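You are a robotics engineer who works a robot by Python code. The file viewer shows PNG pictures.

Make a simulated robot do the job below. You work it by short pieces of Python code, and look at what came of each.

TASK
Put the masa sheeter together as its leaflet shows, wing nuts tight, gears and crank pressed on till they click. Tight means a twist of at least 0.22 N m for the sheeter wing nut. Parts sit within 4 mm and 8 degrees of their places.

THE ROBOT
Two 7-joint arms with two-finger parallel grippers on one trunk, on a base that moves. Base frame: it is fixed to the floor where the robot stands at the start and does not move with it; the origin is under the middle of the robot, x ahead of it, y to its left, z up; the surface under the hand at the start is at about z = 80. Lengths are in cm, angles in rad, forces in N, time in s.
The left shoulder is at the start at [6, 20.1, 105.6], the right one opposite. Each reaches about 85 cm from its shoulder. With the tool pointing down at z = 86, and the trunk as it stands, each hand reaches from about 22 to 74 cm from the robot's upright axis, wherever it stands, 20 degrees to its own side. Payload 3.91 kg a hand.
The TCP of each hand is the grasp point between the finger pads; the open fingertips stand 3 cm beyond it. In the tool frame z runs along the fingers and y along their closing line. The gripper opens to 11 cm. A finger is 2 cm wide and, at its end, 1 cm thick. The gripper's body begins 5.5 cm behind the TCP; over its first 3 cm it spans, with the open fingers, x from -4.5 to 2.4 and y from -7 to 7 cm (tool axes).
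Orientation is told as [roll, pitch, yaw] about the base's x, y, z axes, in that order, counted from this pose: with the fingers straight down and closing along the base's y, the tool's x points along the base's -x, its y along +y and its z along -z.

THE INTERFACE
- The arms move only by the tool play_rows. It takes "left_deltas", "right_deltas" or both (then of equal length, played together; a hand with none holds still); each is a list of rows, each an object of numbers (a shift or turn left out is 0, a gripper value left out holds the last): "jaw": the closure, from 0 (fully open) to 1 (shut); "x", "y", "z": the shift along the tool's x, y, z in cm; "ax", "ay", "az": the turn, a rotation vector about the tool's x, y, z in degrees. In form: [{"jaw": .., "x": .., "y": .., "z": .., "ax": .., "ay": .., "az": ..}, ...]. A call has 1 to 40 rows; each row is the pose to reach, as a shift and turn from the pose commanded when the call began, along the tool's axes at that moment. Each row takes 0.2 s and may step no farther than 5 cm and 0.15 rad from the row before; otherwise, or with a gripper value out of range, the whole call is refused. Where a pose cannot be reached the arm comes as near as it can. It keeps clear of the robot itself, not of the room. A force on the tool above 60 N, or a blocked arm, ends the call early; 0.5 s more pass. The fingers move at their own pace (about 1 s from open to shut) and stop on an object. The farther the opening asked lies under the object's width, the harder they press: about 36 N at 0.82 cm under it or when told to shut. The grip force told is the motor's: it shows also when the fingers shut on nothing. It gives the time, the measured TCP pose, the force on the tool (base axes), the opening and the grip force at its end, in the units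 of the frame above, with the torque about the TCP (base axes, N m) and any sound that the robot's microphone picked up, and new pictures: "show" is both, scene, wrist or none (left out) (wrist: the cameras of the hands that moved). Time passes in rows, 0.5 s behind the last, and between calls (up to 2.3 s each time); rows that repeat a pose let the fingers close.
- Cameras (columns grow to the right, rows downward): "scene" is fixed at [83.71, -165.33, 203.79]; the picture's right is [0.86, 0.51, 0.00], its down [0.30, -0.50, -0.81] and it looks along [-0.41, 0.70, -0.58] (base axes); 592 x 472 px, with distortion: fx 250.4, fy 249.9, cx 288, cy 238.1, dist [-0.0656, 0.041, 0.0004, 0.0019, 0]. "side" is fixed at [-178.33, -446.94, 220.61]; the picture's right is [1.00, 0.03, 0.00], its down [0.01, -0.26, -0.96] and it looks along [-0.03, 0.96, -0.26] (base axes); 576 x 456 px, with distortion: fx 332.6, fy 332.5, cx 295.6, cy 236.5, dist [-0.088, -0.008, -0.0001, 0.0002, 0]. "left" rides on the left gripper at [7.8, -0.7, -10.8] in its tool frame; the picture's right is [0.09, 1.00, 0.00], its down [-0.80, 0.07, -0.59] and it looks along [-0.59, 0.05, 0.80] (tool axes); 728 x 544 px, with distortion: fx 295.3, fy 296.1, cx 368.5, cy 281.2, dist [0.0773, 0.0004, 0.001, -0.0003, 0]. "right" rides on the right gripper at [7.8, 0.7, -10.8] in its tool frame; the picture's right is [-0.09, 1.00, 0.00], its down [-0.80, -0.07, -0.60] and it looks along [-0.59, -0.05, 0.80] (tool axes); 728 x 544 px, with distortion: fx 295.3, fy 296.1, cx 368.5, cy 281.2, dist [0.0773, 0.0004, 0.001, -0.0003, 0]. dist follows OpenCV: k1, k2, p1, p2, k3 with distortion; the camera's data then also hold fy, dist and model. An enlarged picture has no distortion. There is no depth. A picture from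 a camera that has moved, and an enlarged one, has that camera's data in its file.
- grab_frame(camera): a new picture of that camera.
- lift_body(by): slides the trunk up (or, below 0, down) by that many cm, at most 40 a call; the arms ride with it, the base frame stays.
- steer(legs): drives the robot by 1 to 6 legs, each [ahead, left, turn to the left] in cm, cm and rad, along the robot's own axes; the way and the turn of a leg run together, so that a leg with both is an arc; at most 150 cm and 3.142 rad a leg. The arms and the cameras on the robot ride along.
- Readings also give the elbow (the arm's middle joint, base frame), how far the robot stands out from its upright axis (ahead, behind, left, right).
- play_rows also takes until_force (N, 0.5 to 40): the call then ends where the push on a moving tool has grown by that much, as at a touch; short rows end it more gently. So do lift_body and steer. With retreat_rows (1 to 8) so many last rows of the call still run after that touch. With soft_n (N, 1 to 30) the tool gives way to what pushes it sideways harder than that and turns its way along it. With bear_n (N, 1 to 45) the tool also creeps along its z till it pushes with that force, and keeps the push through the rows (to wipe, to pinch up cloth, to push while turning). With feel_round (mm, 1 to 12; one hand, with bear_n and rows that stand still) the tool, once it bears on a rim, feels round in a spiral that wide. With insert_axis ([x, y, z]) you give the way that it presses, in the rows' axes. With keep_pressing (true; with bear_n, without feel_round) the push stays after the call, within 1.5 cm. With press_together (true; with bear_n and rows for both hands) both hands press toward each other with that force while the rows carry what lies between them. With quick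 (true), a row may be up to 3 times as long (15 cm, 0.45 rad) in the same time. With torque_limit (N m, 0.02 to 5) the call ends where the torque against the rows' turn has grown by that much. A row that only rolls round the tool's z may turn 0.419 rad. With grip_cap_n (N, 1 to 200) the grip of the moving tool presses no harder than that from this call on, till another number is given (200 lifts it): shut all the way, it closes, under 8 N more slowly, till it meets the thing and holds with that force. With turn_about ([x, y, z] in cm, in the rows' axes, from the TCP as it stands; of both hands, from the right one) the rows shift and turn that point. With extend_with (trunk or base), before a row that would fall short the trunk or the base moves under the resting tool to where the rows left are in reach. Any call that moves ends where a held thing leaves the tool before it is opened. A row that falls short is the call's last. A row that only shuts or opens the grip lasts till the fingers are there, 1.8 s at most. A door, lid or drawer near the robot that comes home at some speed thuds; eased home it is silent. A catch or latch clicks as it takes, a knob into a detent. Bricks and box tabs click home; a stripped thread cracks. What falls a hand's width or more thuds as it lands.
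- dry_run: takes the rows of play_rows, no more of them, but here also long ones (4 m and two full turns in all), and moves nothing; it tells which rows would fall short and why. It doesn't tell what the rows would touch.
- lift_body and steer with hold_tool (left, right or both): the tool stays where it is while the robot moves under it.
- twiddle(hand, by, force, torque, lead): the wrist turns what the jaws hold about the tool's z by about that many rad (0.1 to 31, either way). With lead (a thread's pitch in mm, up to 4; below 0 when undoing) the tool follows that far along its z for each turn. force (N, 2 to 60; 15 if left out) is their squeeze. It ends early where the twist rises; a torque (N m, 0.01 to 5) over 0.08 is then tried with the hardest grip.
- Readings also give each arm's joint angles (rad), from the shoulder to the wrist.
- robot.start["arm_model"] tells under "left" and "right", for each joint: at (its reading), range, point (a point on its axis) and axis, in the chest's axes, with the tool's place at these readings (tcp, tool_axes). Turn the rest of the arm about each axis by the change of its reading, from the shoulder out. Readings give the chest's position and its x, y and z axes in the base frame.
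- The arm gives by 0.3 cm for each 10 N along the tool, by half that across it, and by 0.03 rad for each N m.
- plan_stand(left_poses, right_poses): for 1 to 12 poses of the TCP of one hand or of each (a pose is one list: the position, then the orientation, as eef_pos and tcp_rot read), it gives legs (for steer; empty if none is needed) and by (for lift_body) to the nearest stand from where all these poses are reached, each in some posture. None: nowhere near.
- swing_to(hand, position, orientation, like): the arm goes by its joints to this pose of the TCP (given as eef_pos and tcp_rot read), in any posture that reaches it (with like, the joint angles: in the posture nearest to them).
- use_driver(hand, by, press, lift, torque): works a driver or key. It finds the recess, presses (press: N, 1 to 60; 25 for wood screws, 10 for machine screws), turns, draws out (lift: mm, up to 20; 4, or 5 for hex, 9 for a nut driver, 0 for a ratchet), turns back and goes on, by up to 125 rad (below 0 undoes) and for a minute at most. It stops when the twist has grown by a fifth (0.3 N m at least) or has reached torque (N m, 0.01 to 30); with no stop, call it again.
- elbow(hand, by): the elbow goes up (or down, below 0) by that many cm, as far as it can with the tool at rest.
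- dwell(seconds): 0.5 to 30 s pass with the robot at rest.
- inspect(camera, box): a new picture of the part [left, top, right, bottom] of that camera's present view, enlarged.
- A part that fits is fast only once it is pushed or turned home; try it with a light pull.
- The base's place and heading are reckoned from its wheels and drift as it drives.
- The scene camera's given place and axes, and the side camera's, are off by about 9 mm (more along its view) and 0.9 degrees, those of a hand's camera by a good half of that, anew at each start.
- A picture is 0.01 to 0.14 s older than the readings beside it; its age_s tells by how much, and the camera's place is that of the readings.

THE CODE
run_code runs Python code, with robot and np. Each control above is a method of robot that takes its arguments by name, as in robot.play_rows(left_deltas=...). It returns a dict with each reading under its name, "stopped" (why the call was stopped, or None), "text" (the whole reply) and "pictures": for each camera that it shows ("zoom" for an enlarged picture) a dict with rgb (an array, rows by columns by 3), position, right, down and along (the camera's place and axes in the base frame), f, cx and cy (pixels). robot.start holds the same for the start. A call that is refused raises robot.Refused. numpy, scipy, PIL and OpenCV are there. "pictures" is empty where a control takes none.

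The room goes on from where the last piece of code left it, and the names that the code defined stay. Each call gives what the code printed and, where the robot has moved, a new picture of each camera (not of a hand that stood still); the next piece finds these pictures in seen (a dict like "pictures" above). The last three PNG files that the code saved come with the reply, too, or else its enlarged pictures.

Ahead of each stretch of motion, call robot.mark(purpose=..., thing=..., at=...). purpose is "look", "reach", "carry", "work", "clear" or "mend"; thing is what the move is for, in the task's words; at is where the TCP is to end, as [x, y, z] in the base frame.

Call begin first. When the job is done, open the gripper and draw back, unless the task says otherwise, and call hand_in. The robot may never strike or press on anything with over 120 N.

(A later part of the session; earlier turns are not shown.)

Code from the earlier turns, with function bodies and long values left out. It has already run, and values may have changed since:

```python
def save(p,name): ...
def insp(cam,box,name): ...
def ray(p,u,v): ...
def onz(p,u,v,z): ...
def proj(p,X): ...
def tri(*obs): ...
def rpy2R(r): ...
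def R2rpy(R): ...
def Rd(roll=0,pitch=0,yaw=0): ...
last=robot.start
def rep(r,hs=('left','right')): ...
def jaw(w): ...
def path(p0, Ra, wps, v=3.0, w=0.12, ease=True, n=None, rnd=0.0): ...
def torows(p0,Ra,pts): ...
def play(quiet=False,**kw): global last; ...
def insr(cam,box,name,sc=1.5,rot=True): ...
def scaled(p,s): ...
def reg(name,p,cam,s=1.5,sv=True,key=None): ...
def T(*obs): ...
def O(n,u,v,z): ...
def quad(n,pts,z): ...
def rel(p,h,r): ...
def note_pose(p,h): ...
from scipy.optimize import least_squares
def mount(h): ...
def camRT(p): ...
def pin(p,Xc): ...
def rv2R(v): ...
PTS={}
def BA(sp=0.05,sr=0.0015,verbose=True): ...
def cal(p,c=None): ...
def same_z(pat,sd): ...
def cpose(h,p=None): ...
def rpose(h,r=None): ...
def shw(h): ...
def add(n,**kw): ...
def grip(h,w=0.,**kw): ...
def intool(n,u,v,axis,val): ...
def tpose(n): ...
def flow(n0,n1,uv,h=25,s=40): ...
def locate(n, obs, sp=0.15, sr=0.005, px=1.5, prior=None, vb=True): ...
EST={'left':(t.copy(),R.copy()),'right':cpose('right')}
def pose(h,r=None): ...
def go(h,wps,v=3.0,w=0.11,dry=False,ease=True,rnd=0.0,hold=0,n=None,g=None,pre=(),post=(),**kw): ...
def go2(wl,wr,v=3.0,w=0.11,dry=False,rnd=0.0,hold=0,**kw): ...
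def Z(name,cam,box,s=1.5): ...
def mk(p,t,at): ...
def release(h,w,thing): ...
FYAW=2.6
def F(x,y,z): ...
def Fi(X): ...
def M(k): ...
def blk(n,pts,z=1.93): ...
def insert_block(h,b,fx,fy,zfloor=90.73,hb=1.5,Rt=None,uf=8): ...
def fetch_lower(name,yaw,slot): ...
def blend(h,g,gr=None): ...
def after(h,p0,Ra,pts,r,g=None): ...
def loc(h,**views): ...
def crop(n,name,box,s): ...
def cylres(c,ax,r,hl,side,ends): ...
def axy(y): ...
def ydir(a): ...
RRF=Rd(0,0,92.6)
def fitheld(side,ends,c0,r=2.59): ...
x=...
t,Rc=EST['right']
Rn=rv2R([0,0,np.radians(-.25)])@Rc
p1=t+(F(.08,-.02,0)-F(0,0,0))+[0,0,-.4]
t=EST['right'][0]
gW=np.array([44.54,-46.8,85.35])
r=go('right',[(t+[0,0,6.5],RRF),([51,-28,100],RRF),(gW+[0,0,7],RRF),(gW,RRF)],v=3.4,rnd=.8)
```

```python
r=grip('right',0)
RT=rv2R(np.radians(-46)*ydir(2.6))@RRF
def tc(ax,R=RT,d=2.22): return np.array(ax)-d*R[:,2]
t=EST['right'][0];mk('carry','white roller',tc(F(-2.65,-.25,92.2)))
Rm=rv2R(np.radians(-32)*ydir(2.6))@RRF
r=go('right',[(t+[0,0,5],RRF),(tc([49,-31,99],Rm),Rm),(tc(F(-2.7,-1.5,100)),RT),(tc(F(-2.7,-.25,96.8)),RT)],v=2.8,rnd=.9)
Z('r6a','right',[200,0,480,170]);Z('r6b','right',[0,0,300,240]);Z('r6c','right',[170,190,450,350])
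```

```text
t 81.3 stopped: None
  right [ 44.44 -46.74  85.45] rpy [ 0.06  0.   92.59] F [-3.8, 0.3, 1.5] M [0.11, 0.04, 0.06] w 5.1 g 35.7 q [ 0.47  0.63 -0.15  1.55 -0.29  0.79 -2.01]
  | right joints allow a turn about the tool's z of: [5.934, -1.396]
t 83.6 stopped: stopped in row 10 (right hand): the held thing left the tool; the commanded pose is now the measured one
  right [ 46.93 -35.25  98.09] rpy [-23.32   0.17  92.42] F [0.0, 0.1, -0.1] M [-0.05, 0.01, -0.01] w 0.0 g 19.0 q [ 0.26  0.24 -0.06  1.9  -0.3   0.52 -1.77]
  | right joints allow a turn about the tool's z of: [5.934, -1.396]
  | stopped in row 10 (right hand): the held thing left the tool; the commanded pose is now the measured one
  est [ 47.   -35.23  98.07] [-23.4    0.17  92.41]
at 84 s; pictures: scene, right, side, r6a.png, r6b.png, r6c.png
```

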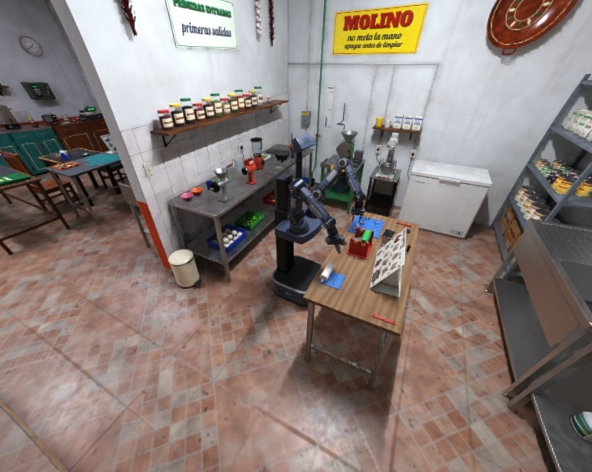

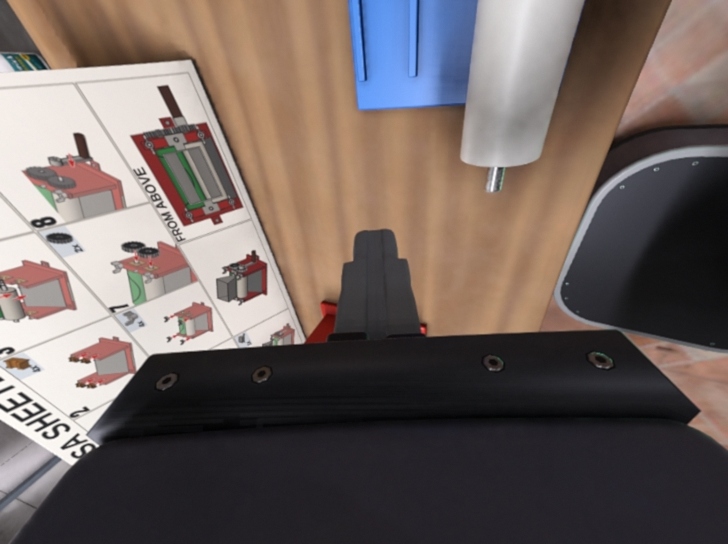

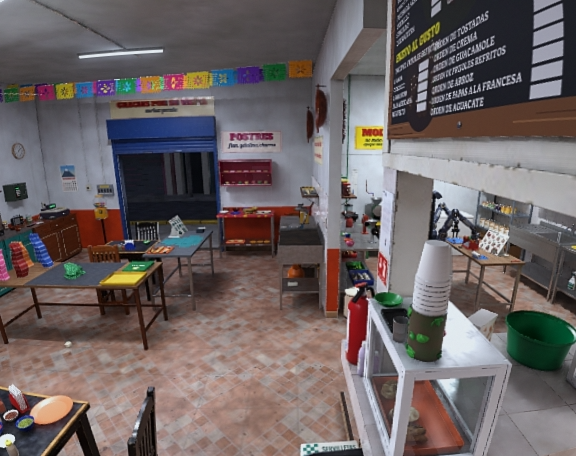

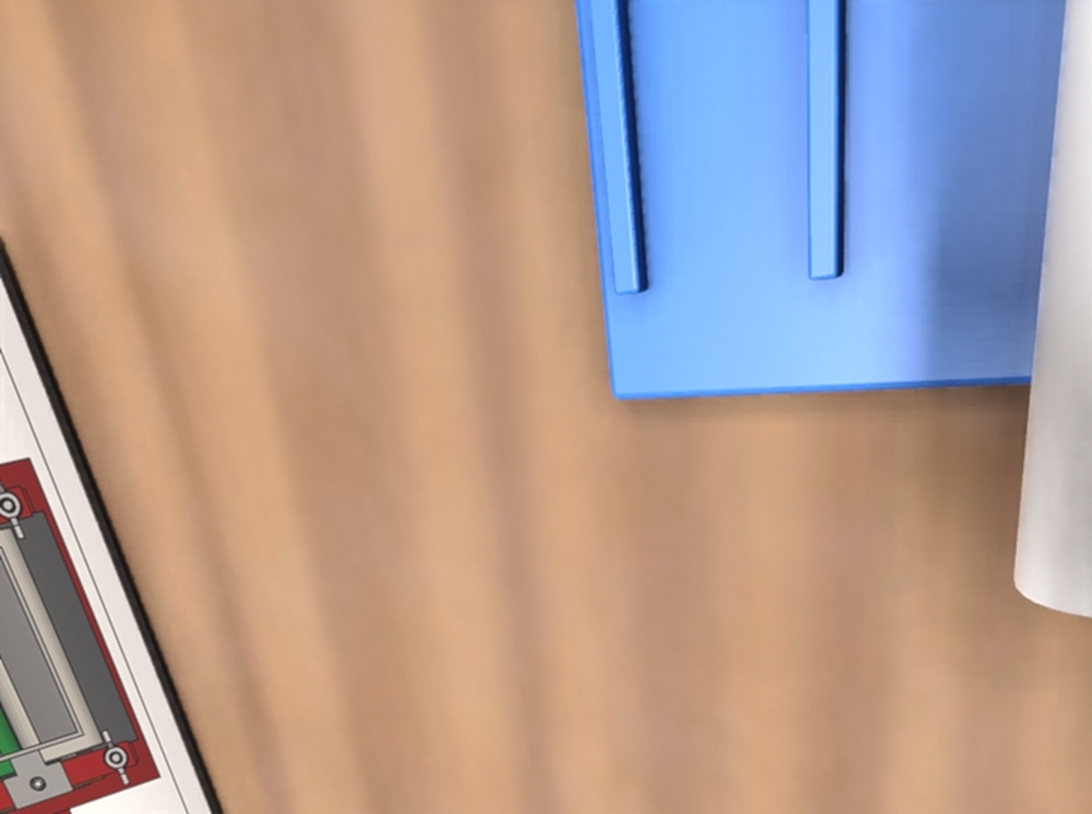

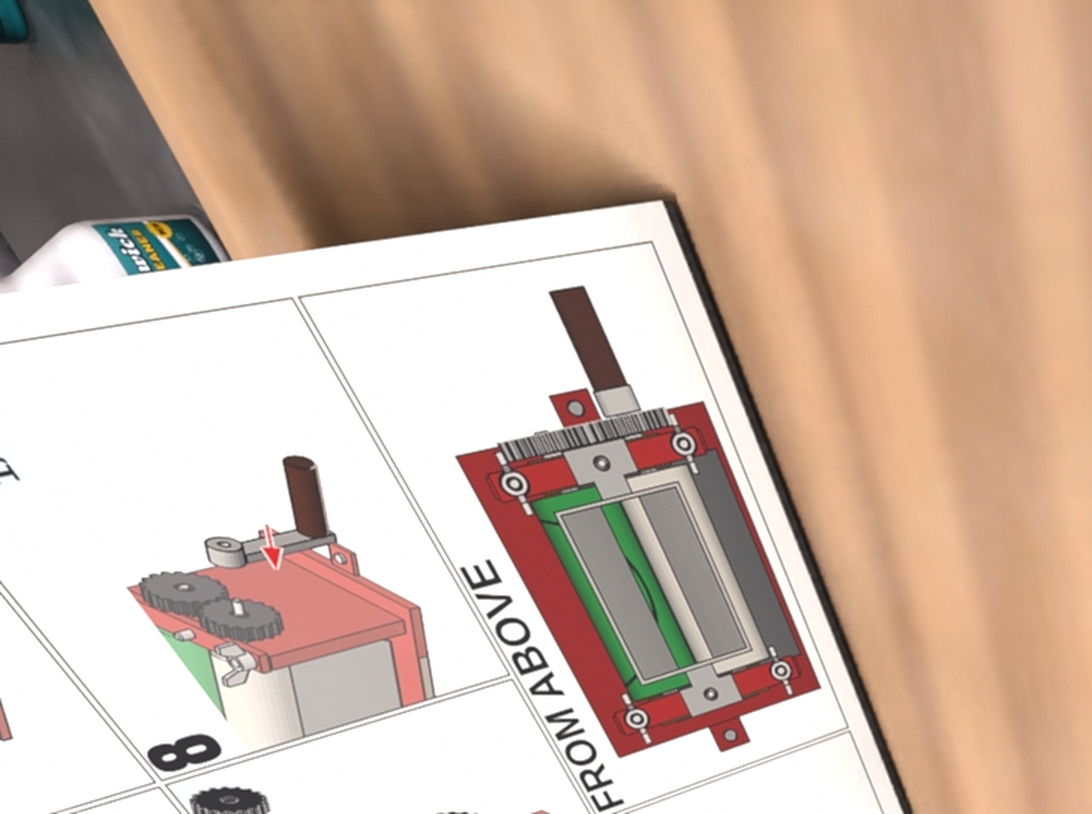

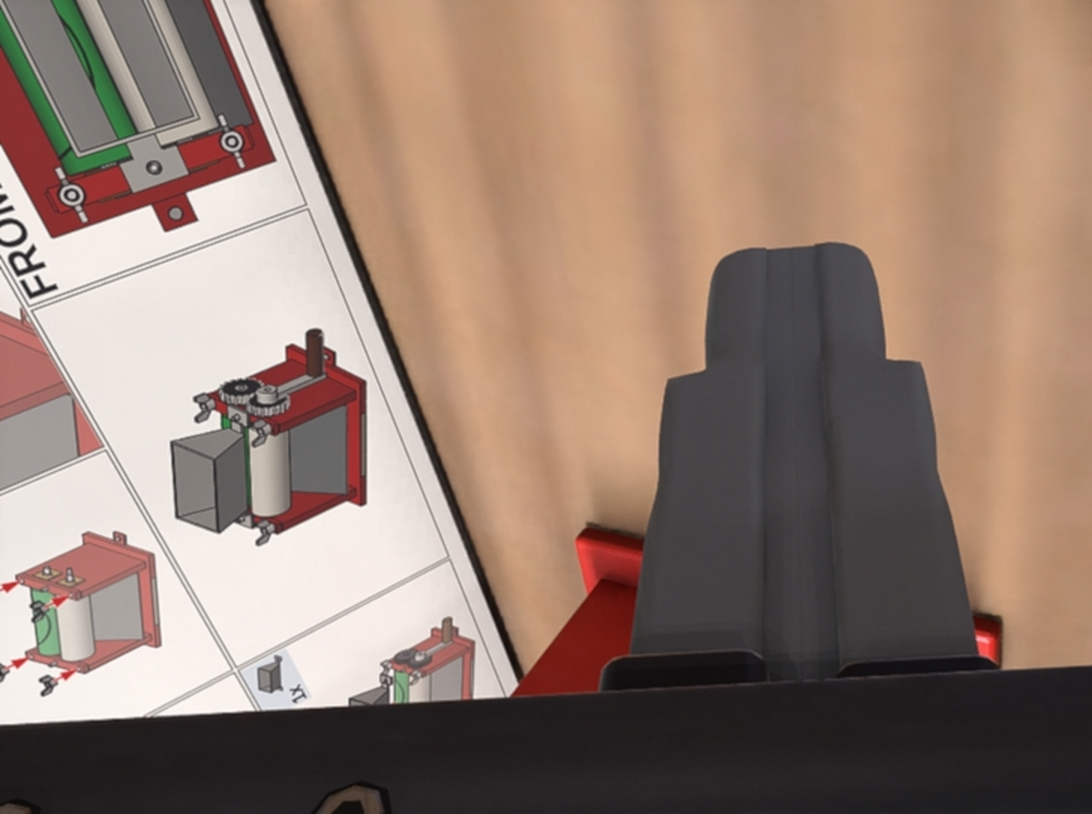

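```python
print(last['text'])
Z('r7a','right',[420,0,640,210]);Z('s1','scene',[305,245,365,305])
```

```text
t: 83.6
left_eef_pos: [42.96, 21.05, 90.9]
left_tcp_rot: [0.004, 0.001, -1.372]
left_force: [0.2, -0.3, -0.4]
left_moment: [-0.02, -0.02, -0.01]
left_gripper_width: 4.45
left_grasp_force: 0.1
left_joint angles: [0.058, 0.504, 0.112, 1.929, -0.576, 0.808, -0.906]
left_elbow: [22.43, 31.4, 133.07]
right_eef_pos: [46.93, -35.25, 98.09]
right_tcp_rot: [-0.407, 0.003, 1.613]
right_force: [0.0, 0.1, -0.1]
right_moment: [-0.05, 0.01, -0.01]
right_gripper_width: 0.0
right_grasp_force: 19.0
right_joint angles: [0.255, 0.236, -0.063, 1.902, -0.302, 0.524, -1.773]
right_elbow: [13.52, -33.47, 135.33]
right joints allow a turn about the tool's z of: [5.934, -1.396]
trunk travel left (down, up): [-49.9, 9.1]
robot x, y, heading: [0.03, -0.45, -0.0]
stands out: [50.0, 28.7, 37.9, 45.7]
chest position: [0.19, 0.01, 105.52]
chest axes: [[1.0, 0.0, -0.002], [0.0, 1.0, 0.0006], [0.002, -0.0006, 1.0]]
stopped in row 10 (right hand): the held thing left the tool; the commanded pose is now the measured one
at 84 s; pictures: r7a.png, s1.png
```

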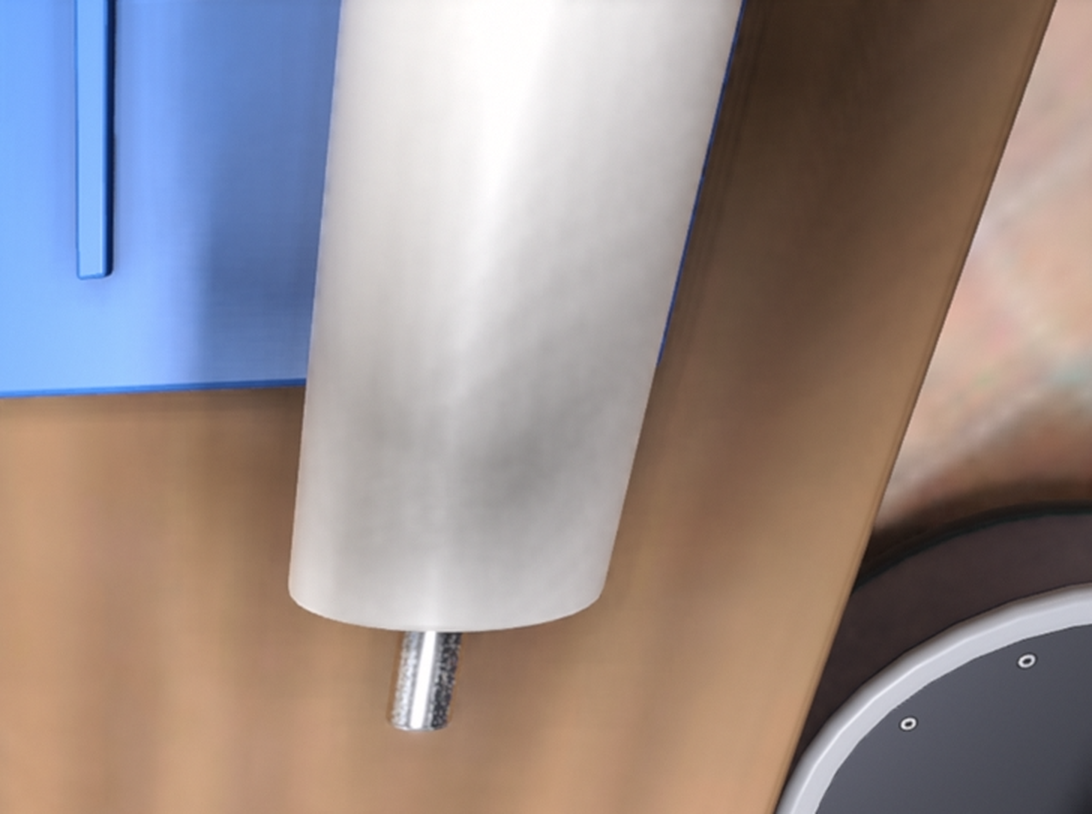

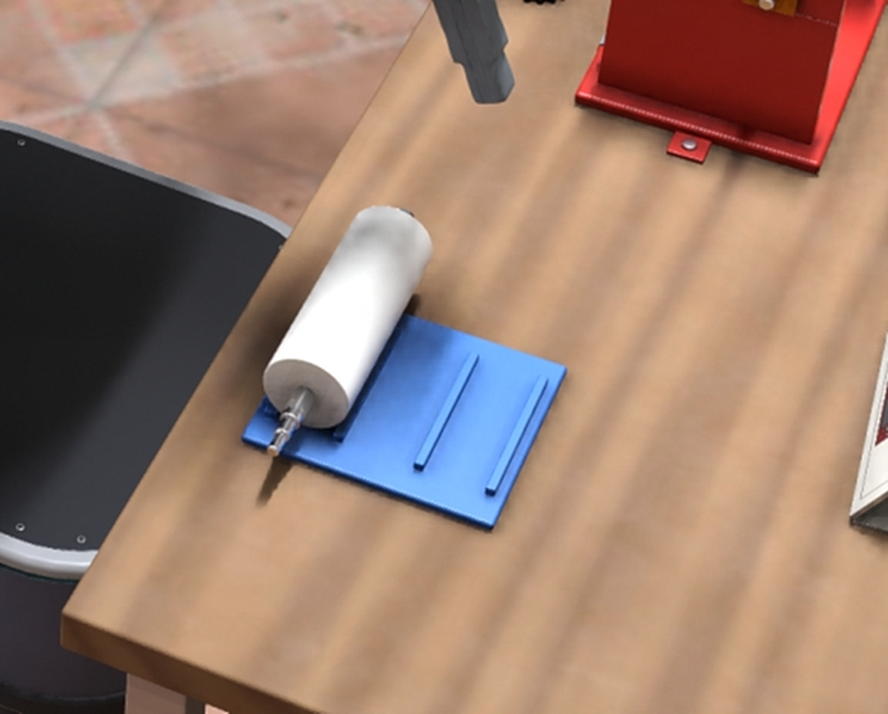

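```python
W=([('r7a',341,2),('r7a',289,580),('r7a',740,2),('r7a',606,580)],[('r7a',450,631,1),('r7a',340,618,1),('r7a',560,619,1)])
s=least_squares(lambda x:cylres(x[:3],axy(x[3]),2.58,7.28,*W),[44.3,-43,83.17,.05],diff_step=1e-4);print(s.x[:3],np.degrees(s.x[3]),np.round(s.fun,1))
cW=s.x[:3].copy()
RT=rv2R(np.radians(-60)*ydir(2.6))@RRF
def tc(ax,R=None,d=1.45):
    R=RT if R is None else R
    return np.array(ax)-d*R[:,2]
Rm=rv2R(np.radians(-40)*ydir(2.6))@RRF
gW=np.array([cW[0]+.01,cW[1]-.35,84.62])
d=go('right',[(gW+[0,0,7],RRF),(gW,RRF),(gW+[0,0,6],RRF),(tc([49,-29,99],Rm),Rm),(tc(F(-2.7,-1.5,100.3)),RT),(tc(F(-2.7,-.35,96.8)),RT),(tc(F(-2.7,-.35,92.2)),RT),(tc(F(-2.7,-.35,92.2),d=7),RT)],v=4,w=.2,dry=True)
```

```text
[ 44.06 -44.07  83.25] 2.7524067095343865 [ 0.   0.4 -0.4  0.   0.5  1.1  0.7]
23 every row is in reach
at 84 s; pictures: scene, side
```

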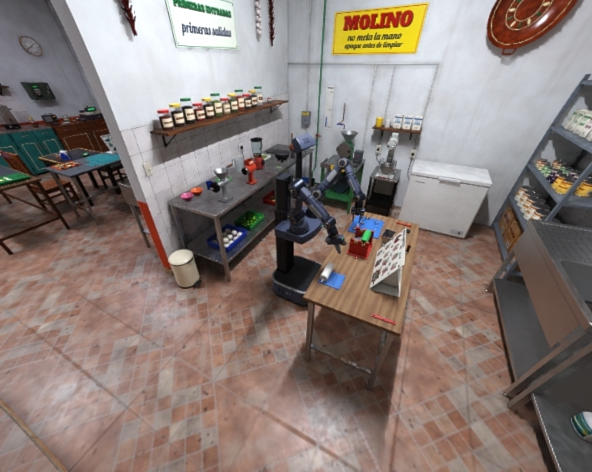

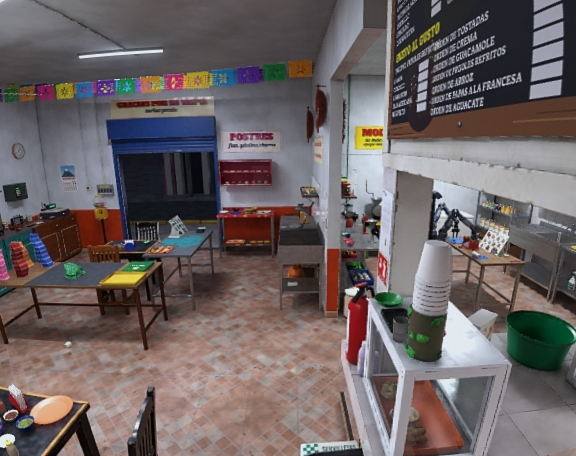

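```python
gW=np.array([44.2,-44.42,84.62]);mk('mend','white roller',gW)
r=go('right',[(gW+[0,0,8],RRF,7.2),(gW,RRF)],v=2.2,w=.1,rnd=.6)
Z('r8a','right',[235,0,515,345])
```

```text
t 86.1 stopped: None
  right [ 44.16 -44.31  84.67] rpy [ 0.06  0.06 92.59] F [0.1, 1.0, 0.0] M [0.02, -0.03, -0.02] w 7.15 g 0.1 q [ 0.45  0.63 -0.13  1.62 -0.33  0.74 -1.94]
  | right joints allow a turn about the tool's z of: [5.934, -1.396]
  est [ 44.14 -44.36  84.6 ] [ 0.03  0.05 92.63]
at 86 s; pictures: scene, right, side, r8a.png
```

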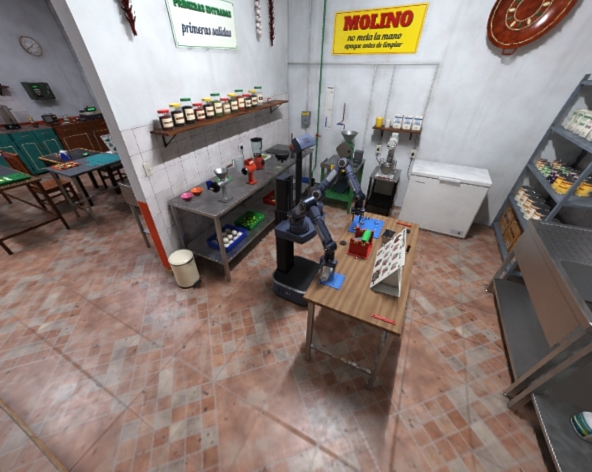

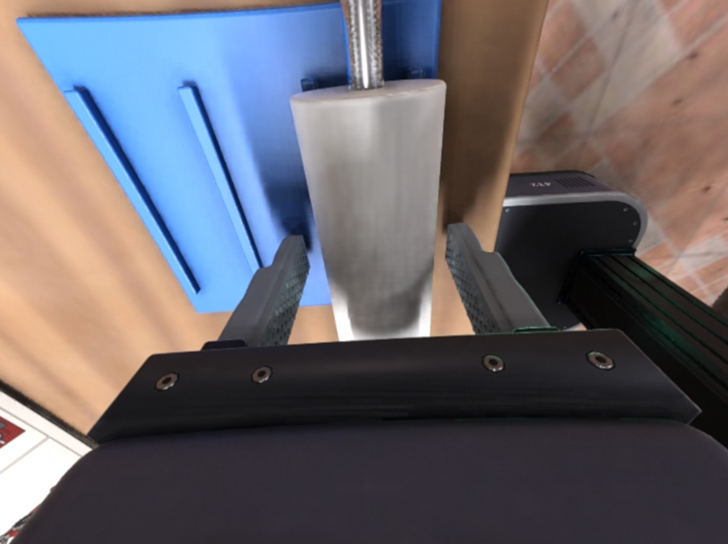

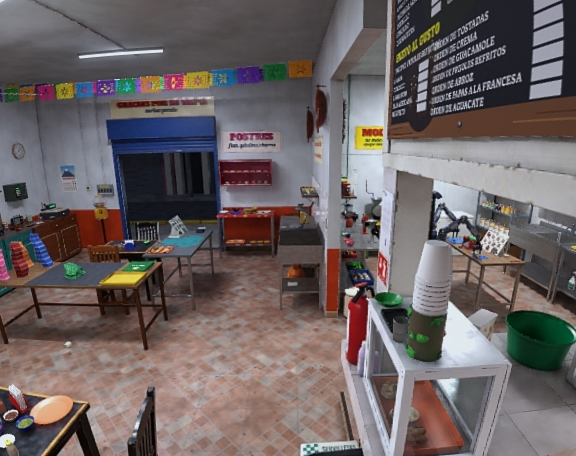

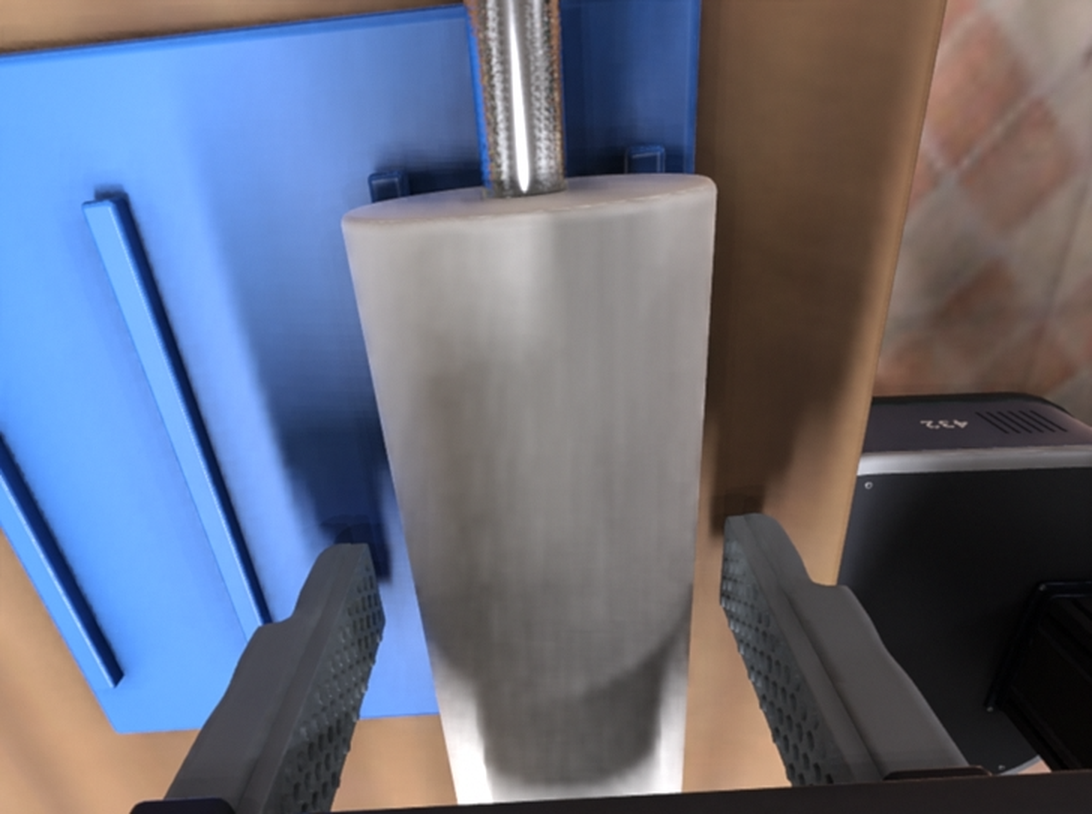

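```python
t=EST['right'][0]
r=grip('right',0)
Z('r9a','right',[235,0,515,345])
mk('carry','white roller',tc(F(-2.65,-.35,92.2)))
r=go('right',[(t+[-.1,0,2.5],RRF)],v=1.,ease=False,hold=1)
Z('r9b','right',[235,0,515,345])
```

```text
t 87.3 stopped: None
  right [ 44.08 -44.27  84.7 ] rpy [ 0.17 -0.06 92.59] F [0.0, 1.1, -0.1] M [-0.26, -0.06, 0.07] w 5.11 g 35.1 q [ 0.45  0.63 -0.13  1.62 -0.33  0.74 -1.94]
  | right joints allow a turn about the tool's z of: [5.934, -1.396]
t 88.3 stopped: None
  right [ 44.   -44.32  87.17] rpy [ 0.29  0.17 92.48] F [0.2, 0.3, -5.0] M [0.0, 0.02, -0.03] w 5.11 g 36.6 q [ 0.43  0.57 -0.13  1.62 -0.33  0.8  -1.94]
  | right joints allow a turn about the tool's z of: [5.934, -1.396]
  est [ 44.04 -44.36  87.1 ] [ 0.   0.  92.6]
at 88 s; pictures: scene, right, side, r9a.png, r9b.png
```

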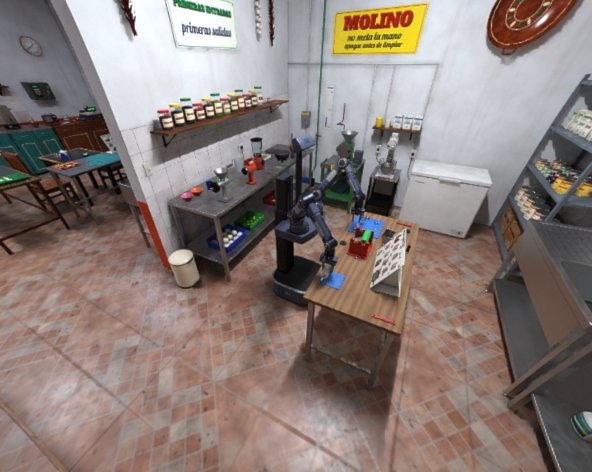

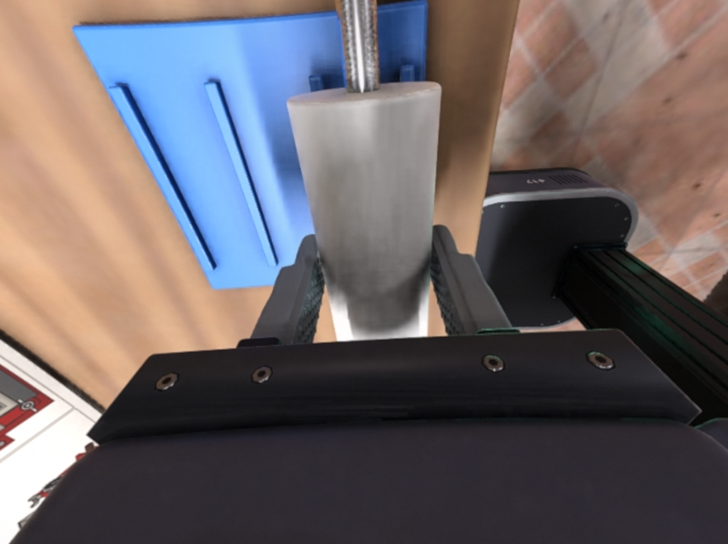

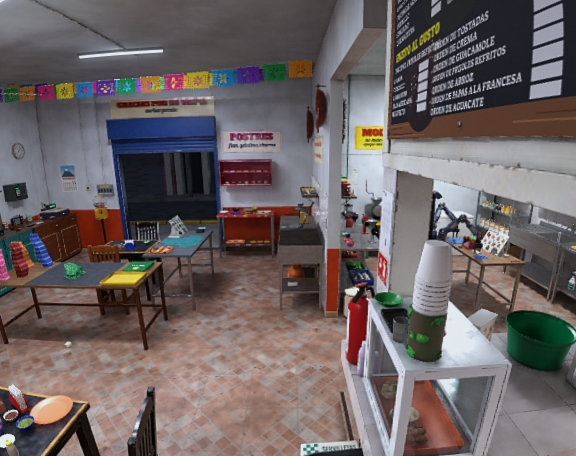

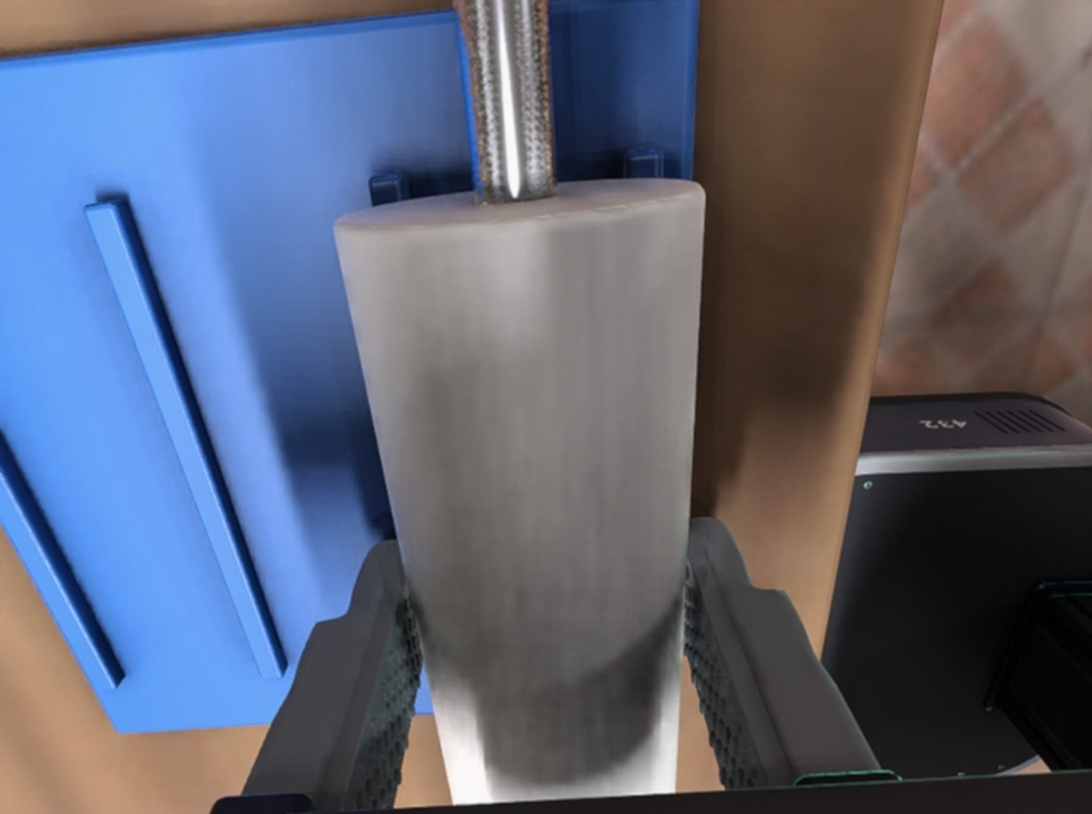

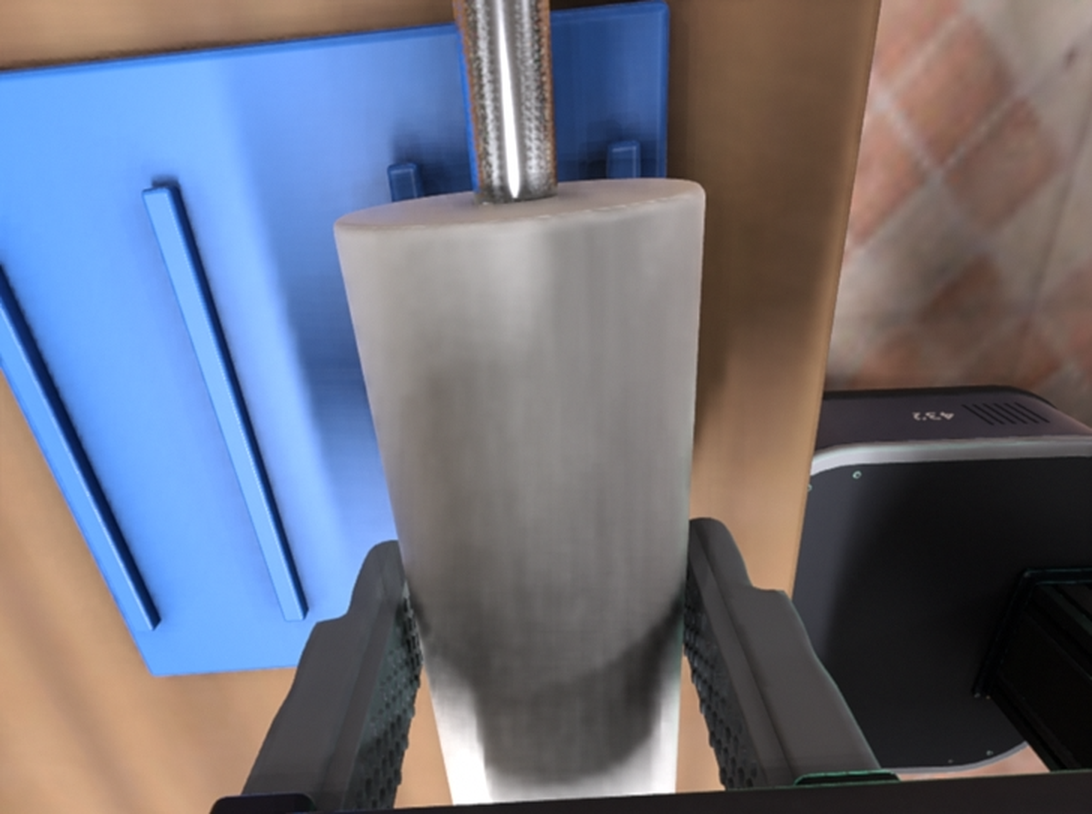

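```python
e1=(intool('r9b',474,203,2,1.45)+intool('r9b',557,195,2,1.45))/2;print('near end in tool',e1)
t,R=EST['right'];a0=t+1.45*R[:,2]
Rm=rv2R(np.radians(-28)*ydir(2.6))@RRF
r=go('right',[(tc(a0+[0,0,2.8],Rm),Rm)],v=1.5,w=.09)
Z('r10a','right',[235,0,515,345])
```

```text
near end in tool [ 6.85 -0.01  1.45]
t 90.2 stopped: None
  right [ 43.31 -44.45  89.9 ] rpy [-27.67   0.06  92.59] F [0.5, 0.0, -4.7] M [0.01, 0.06, -0.02] w 5.11 g 35.9 q [ 0.85  0.37  0.22  1.93 -0.04  0.27 -2.35]
  | right joints allow a turn about the tool's z of: [6.283, -1.571]
  est [ 43.36 -44.4   89.73] [-28.    0.   92.6]
at 90 s; pictures: scene, right, side, r10a.png
```

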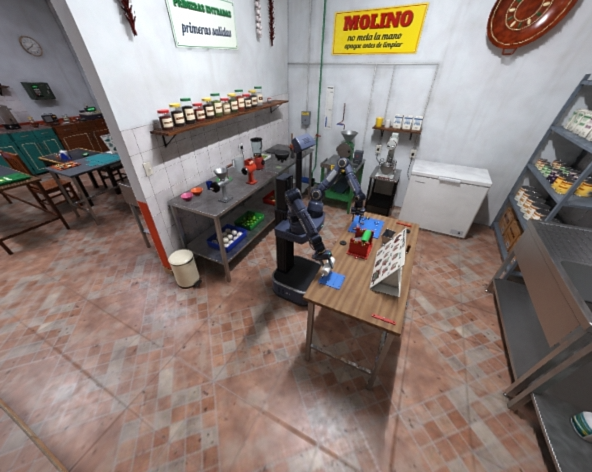

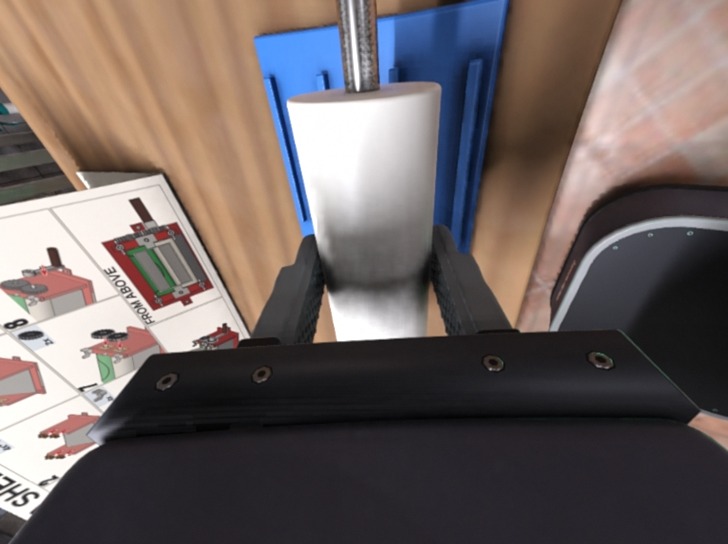

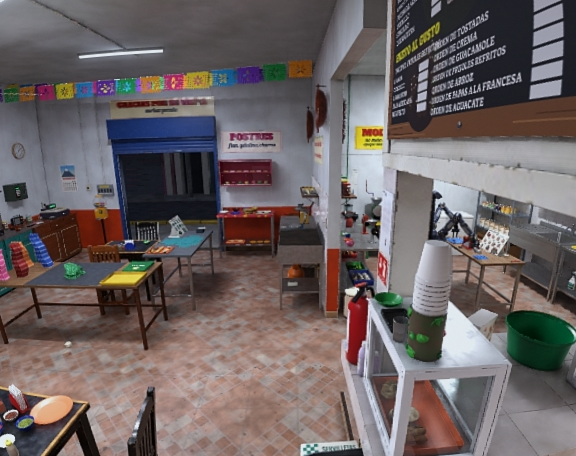

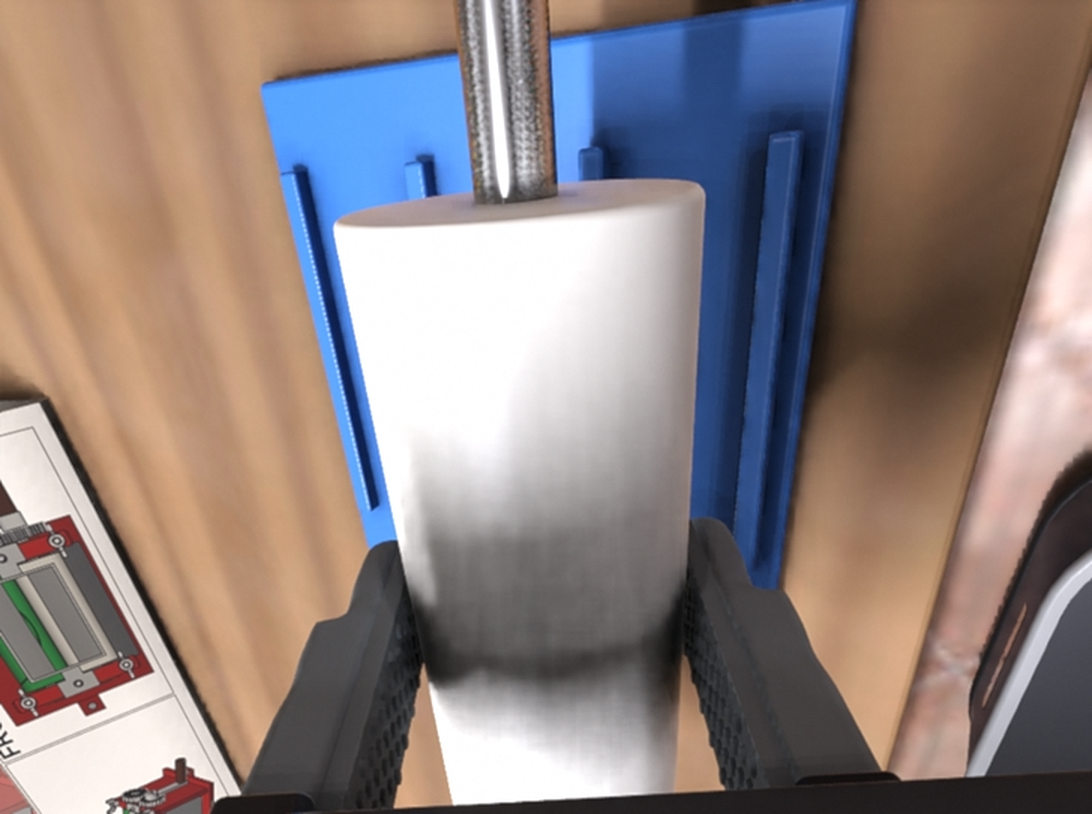

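```python
Rm=rv2R(np.radians(-42)*ydir(2.6))@RRF
wp=[(tc([48,-33,98],Rm),Rm),(tc(F(-2.75,-20,100.6)),RT),(tc(F(-2.75,-1.5,100.6)),RT),(tc(F(-2.75,-.43,96.8)),RT)]
d=go('right',wp,v=2.2,w=.08,rnd=.9,dry=True)
if 'every row' in d['text']:
    r=go('right',wp,v=2.2,w=.08,rnd=.9)
    Z('r11a','right',[200,0,520,200]);Z('r11b','right',[120,150,400,350])
```

```text
24 every row is in reach
t 96.0 stopped: None
  right [51.49 -4.61 97.49] rpy [-60.05   0.11  92.76] F [0.0, 0.6, -4.5] M [-0.07, 0.08, 0.0] w 5.11 g 35.4 q [-0.54  0.66 -0.07  2.15  0.79 -0.79 -2.21]
  | right joints allow a turn about the tool's z of: [6.283, -3.142]
  est [51.47 -4.67 97.48] [-60.01   0.05  92.64]
at 96 s; pictures: scene, right, side, r11a.png, r11b.png
```

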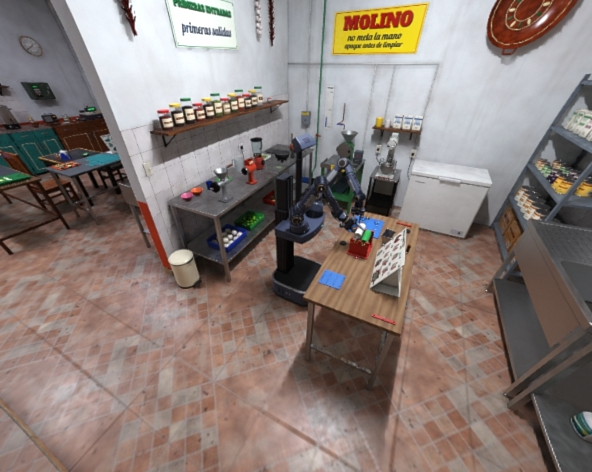

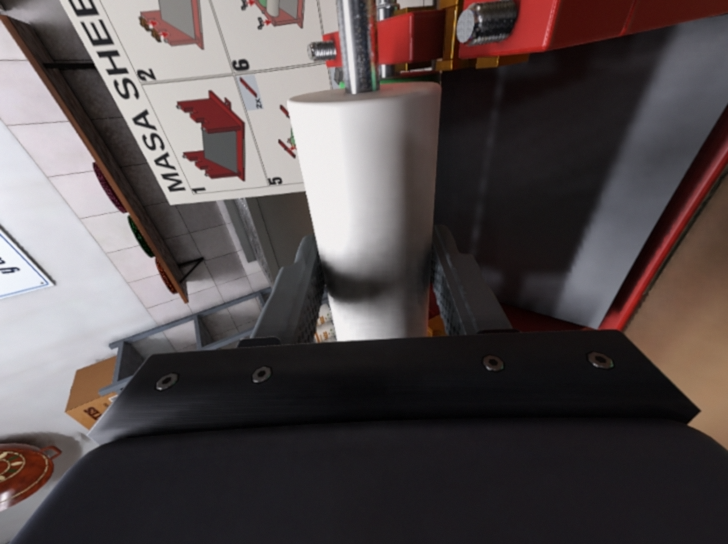

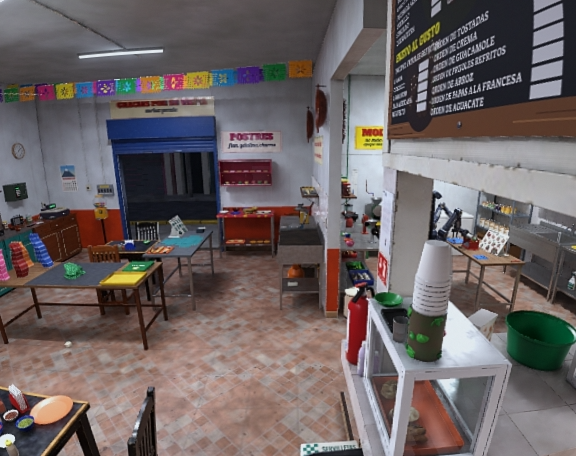

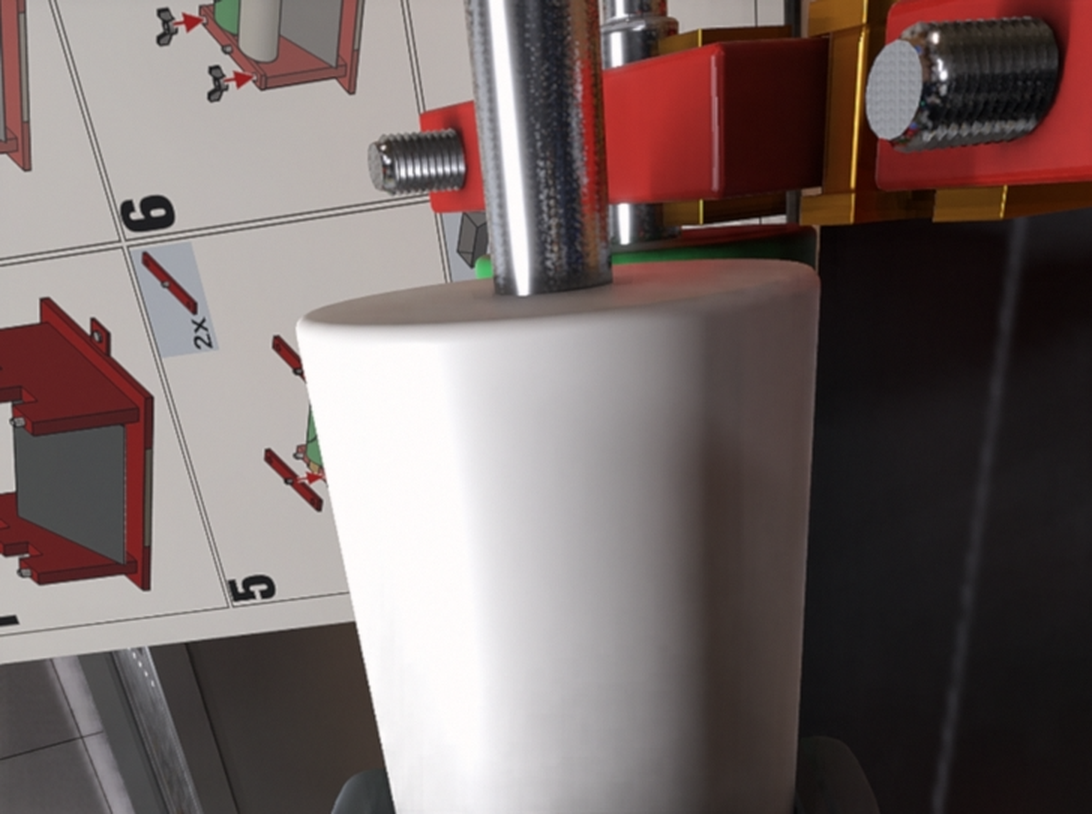

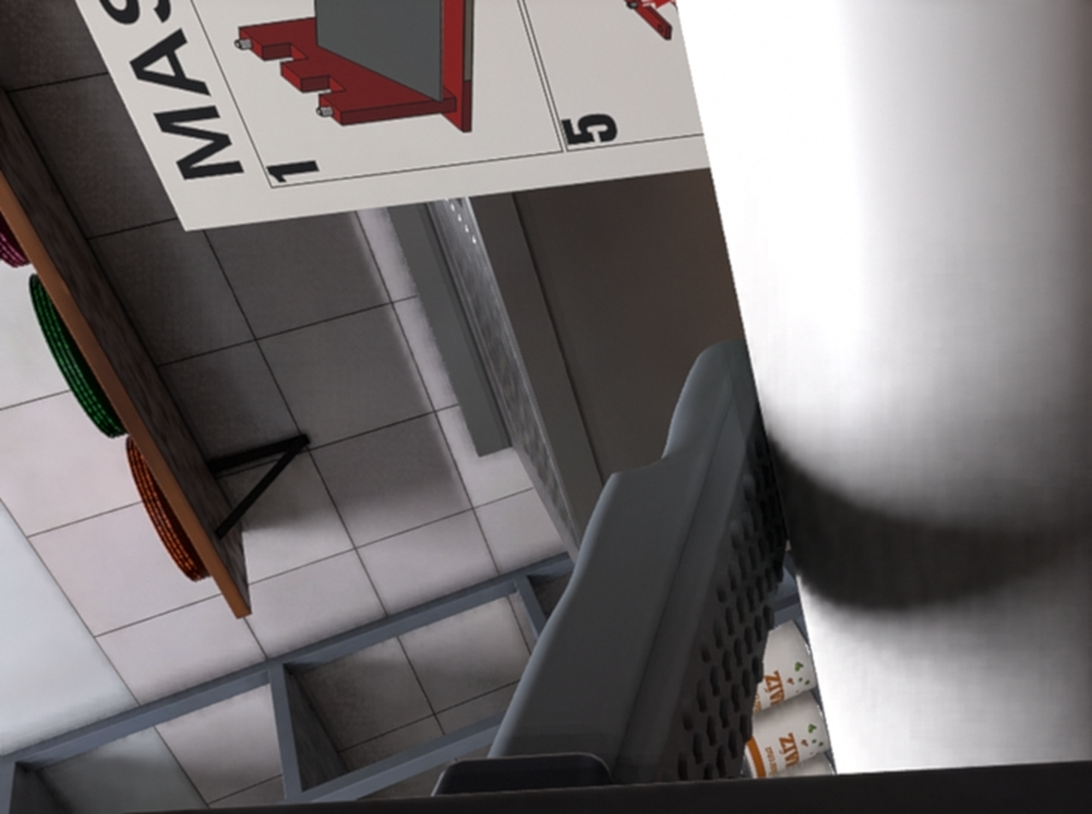

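```python
Z('r11c','right',[430,0,728,130]);Z('r11d','right',[420,230,680,350])
print(proj(cal('r11a'),[M(k) for k in('sRF','sRB','Ri2','Ro2','Ri3','Ro3','Ri6','Ro6')]))
print(proj(cal('r11c'),[M(k) for k in('sRF','Ri1','Ri2')]),proj(cal('r11d'),[PTS['chLF']]))
```

```text
[[903.45  97.37]
 [377.41 170.15]
 [880.54 191.86]
 [894.65  14.45]
 [721.16 199.61]
 [721.94  52.43]
 [433.96 213.58]
 [421.62 118.46]]
[[148.43 113.96]
 [449.95 208.53]
 [121.63 224.5 ]] [[767.17 583.69]]
at 96 s; pictures: r11c.png, r11d.png
```

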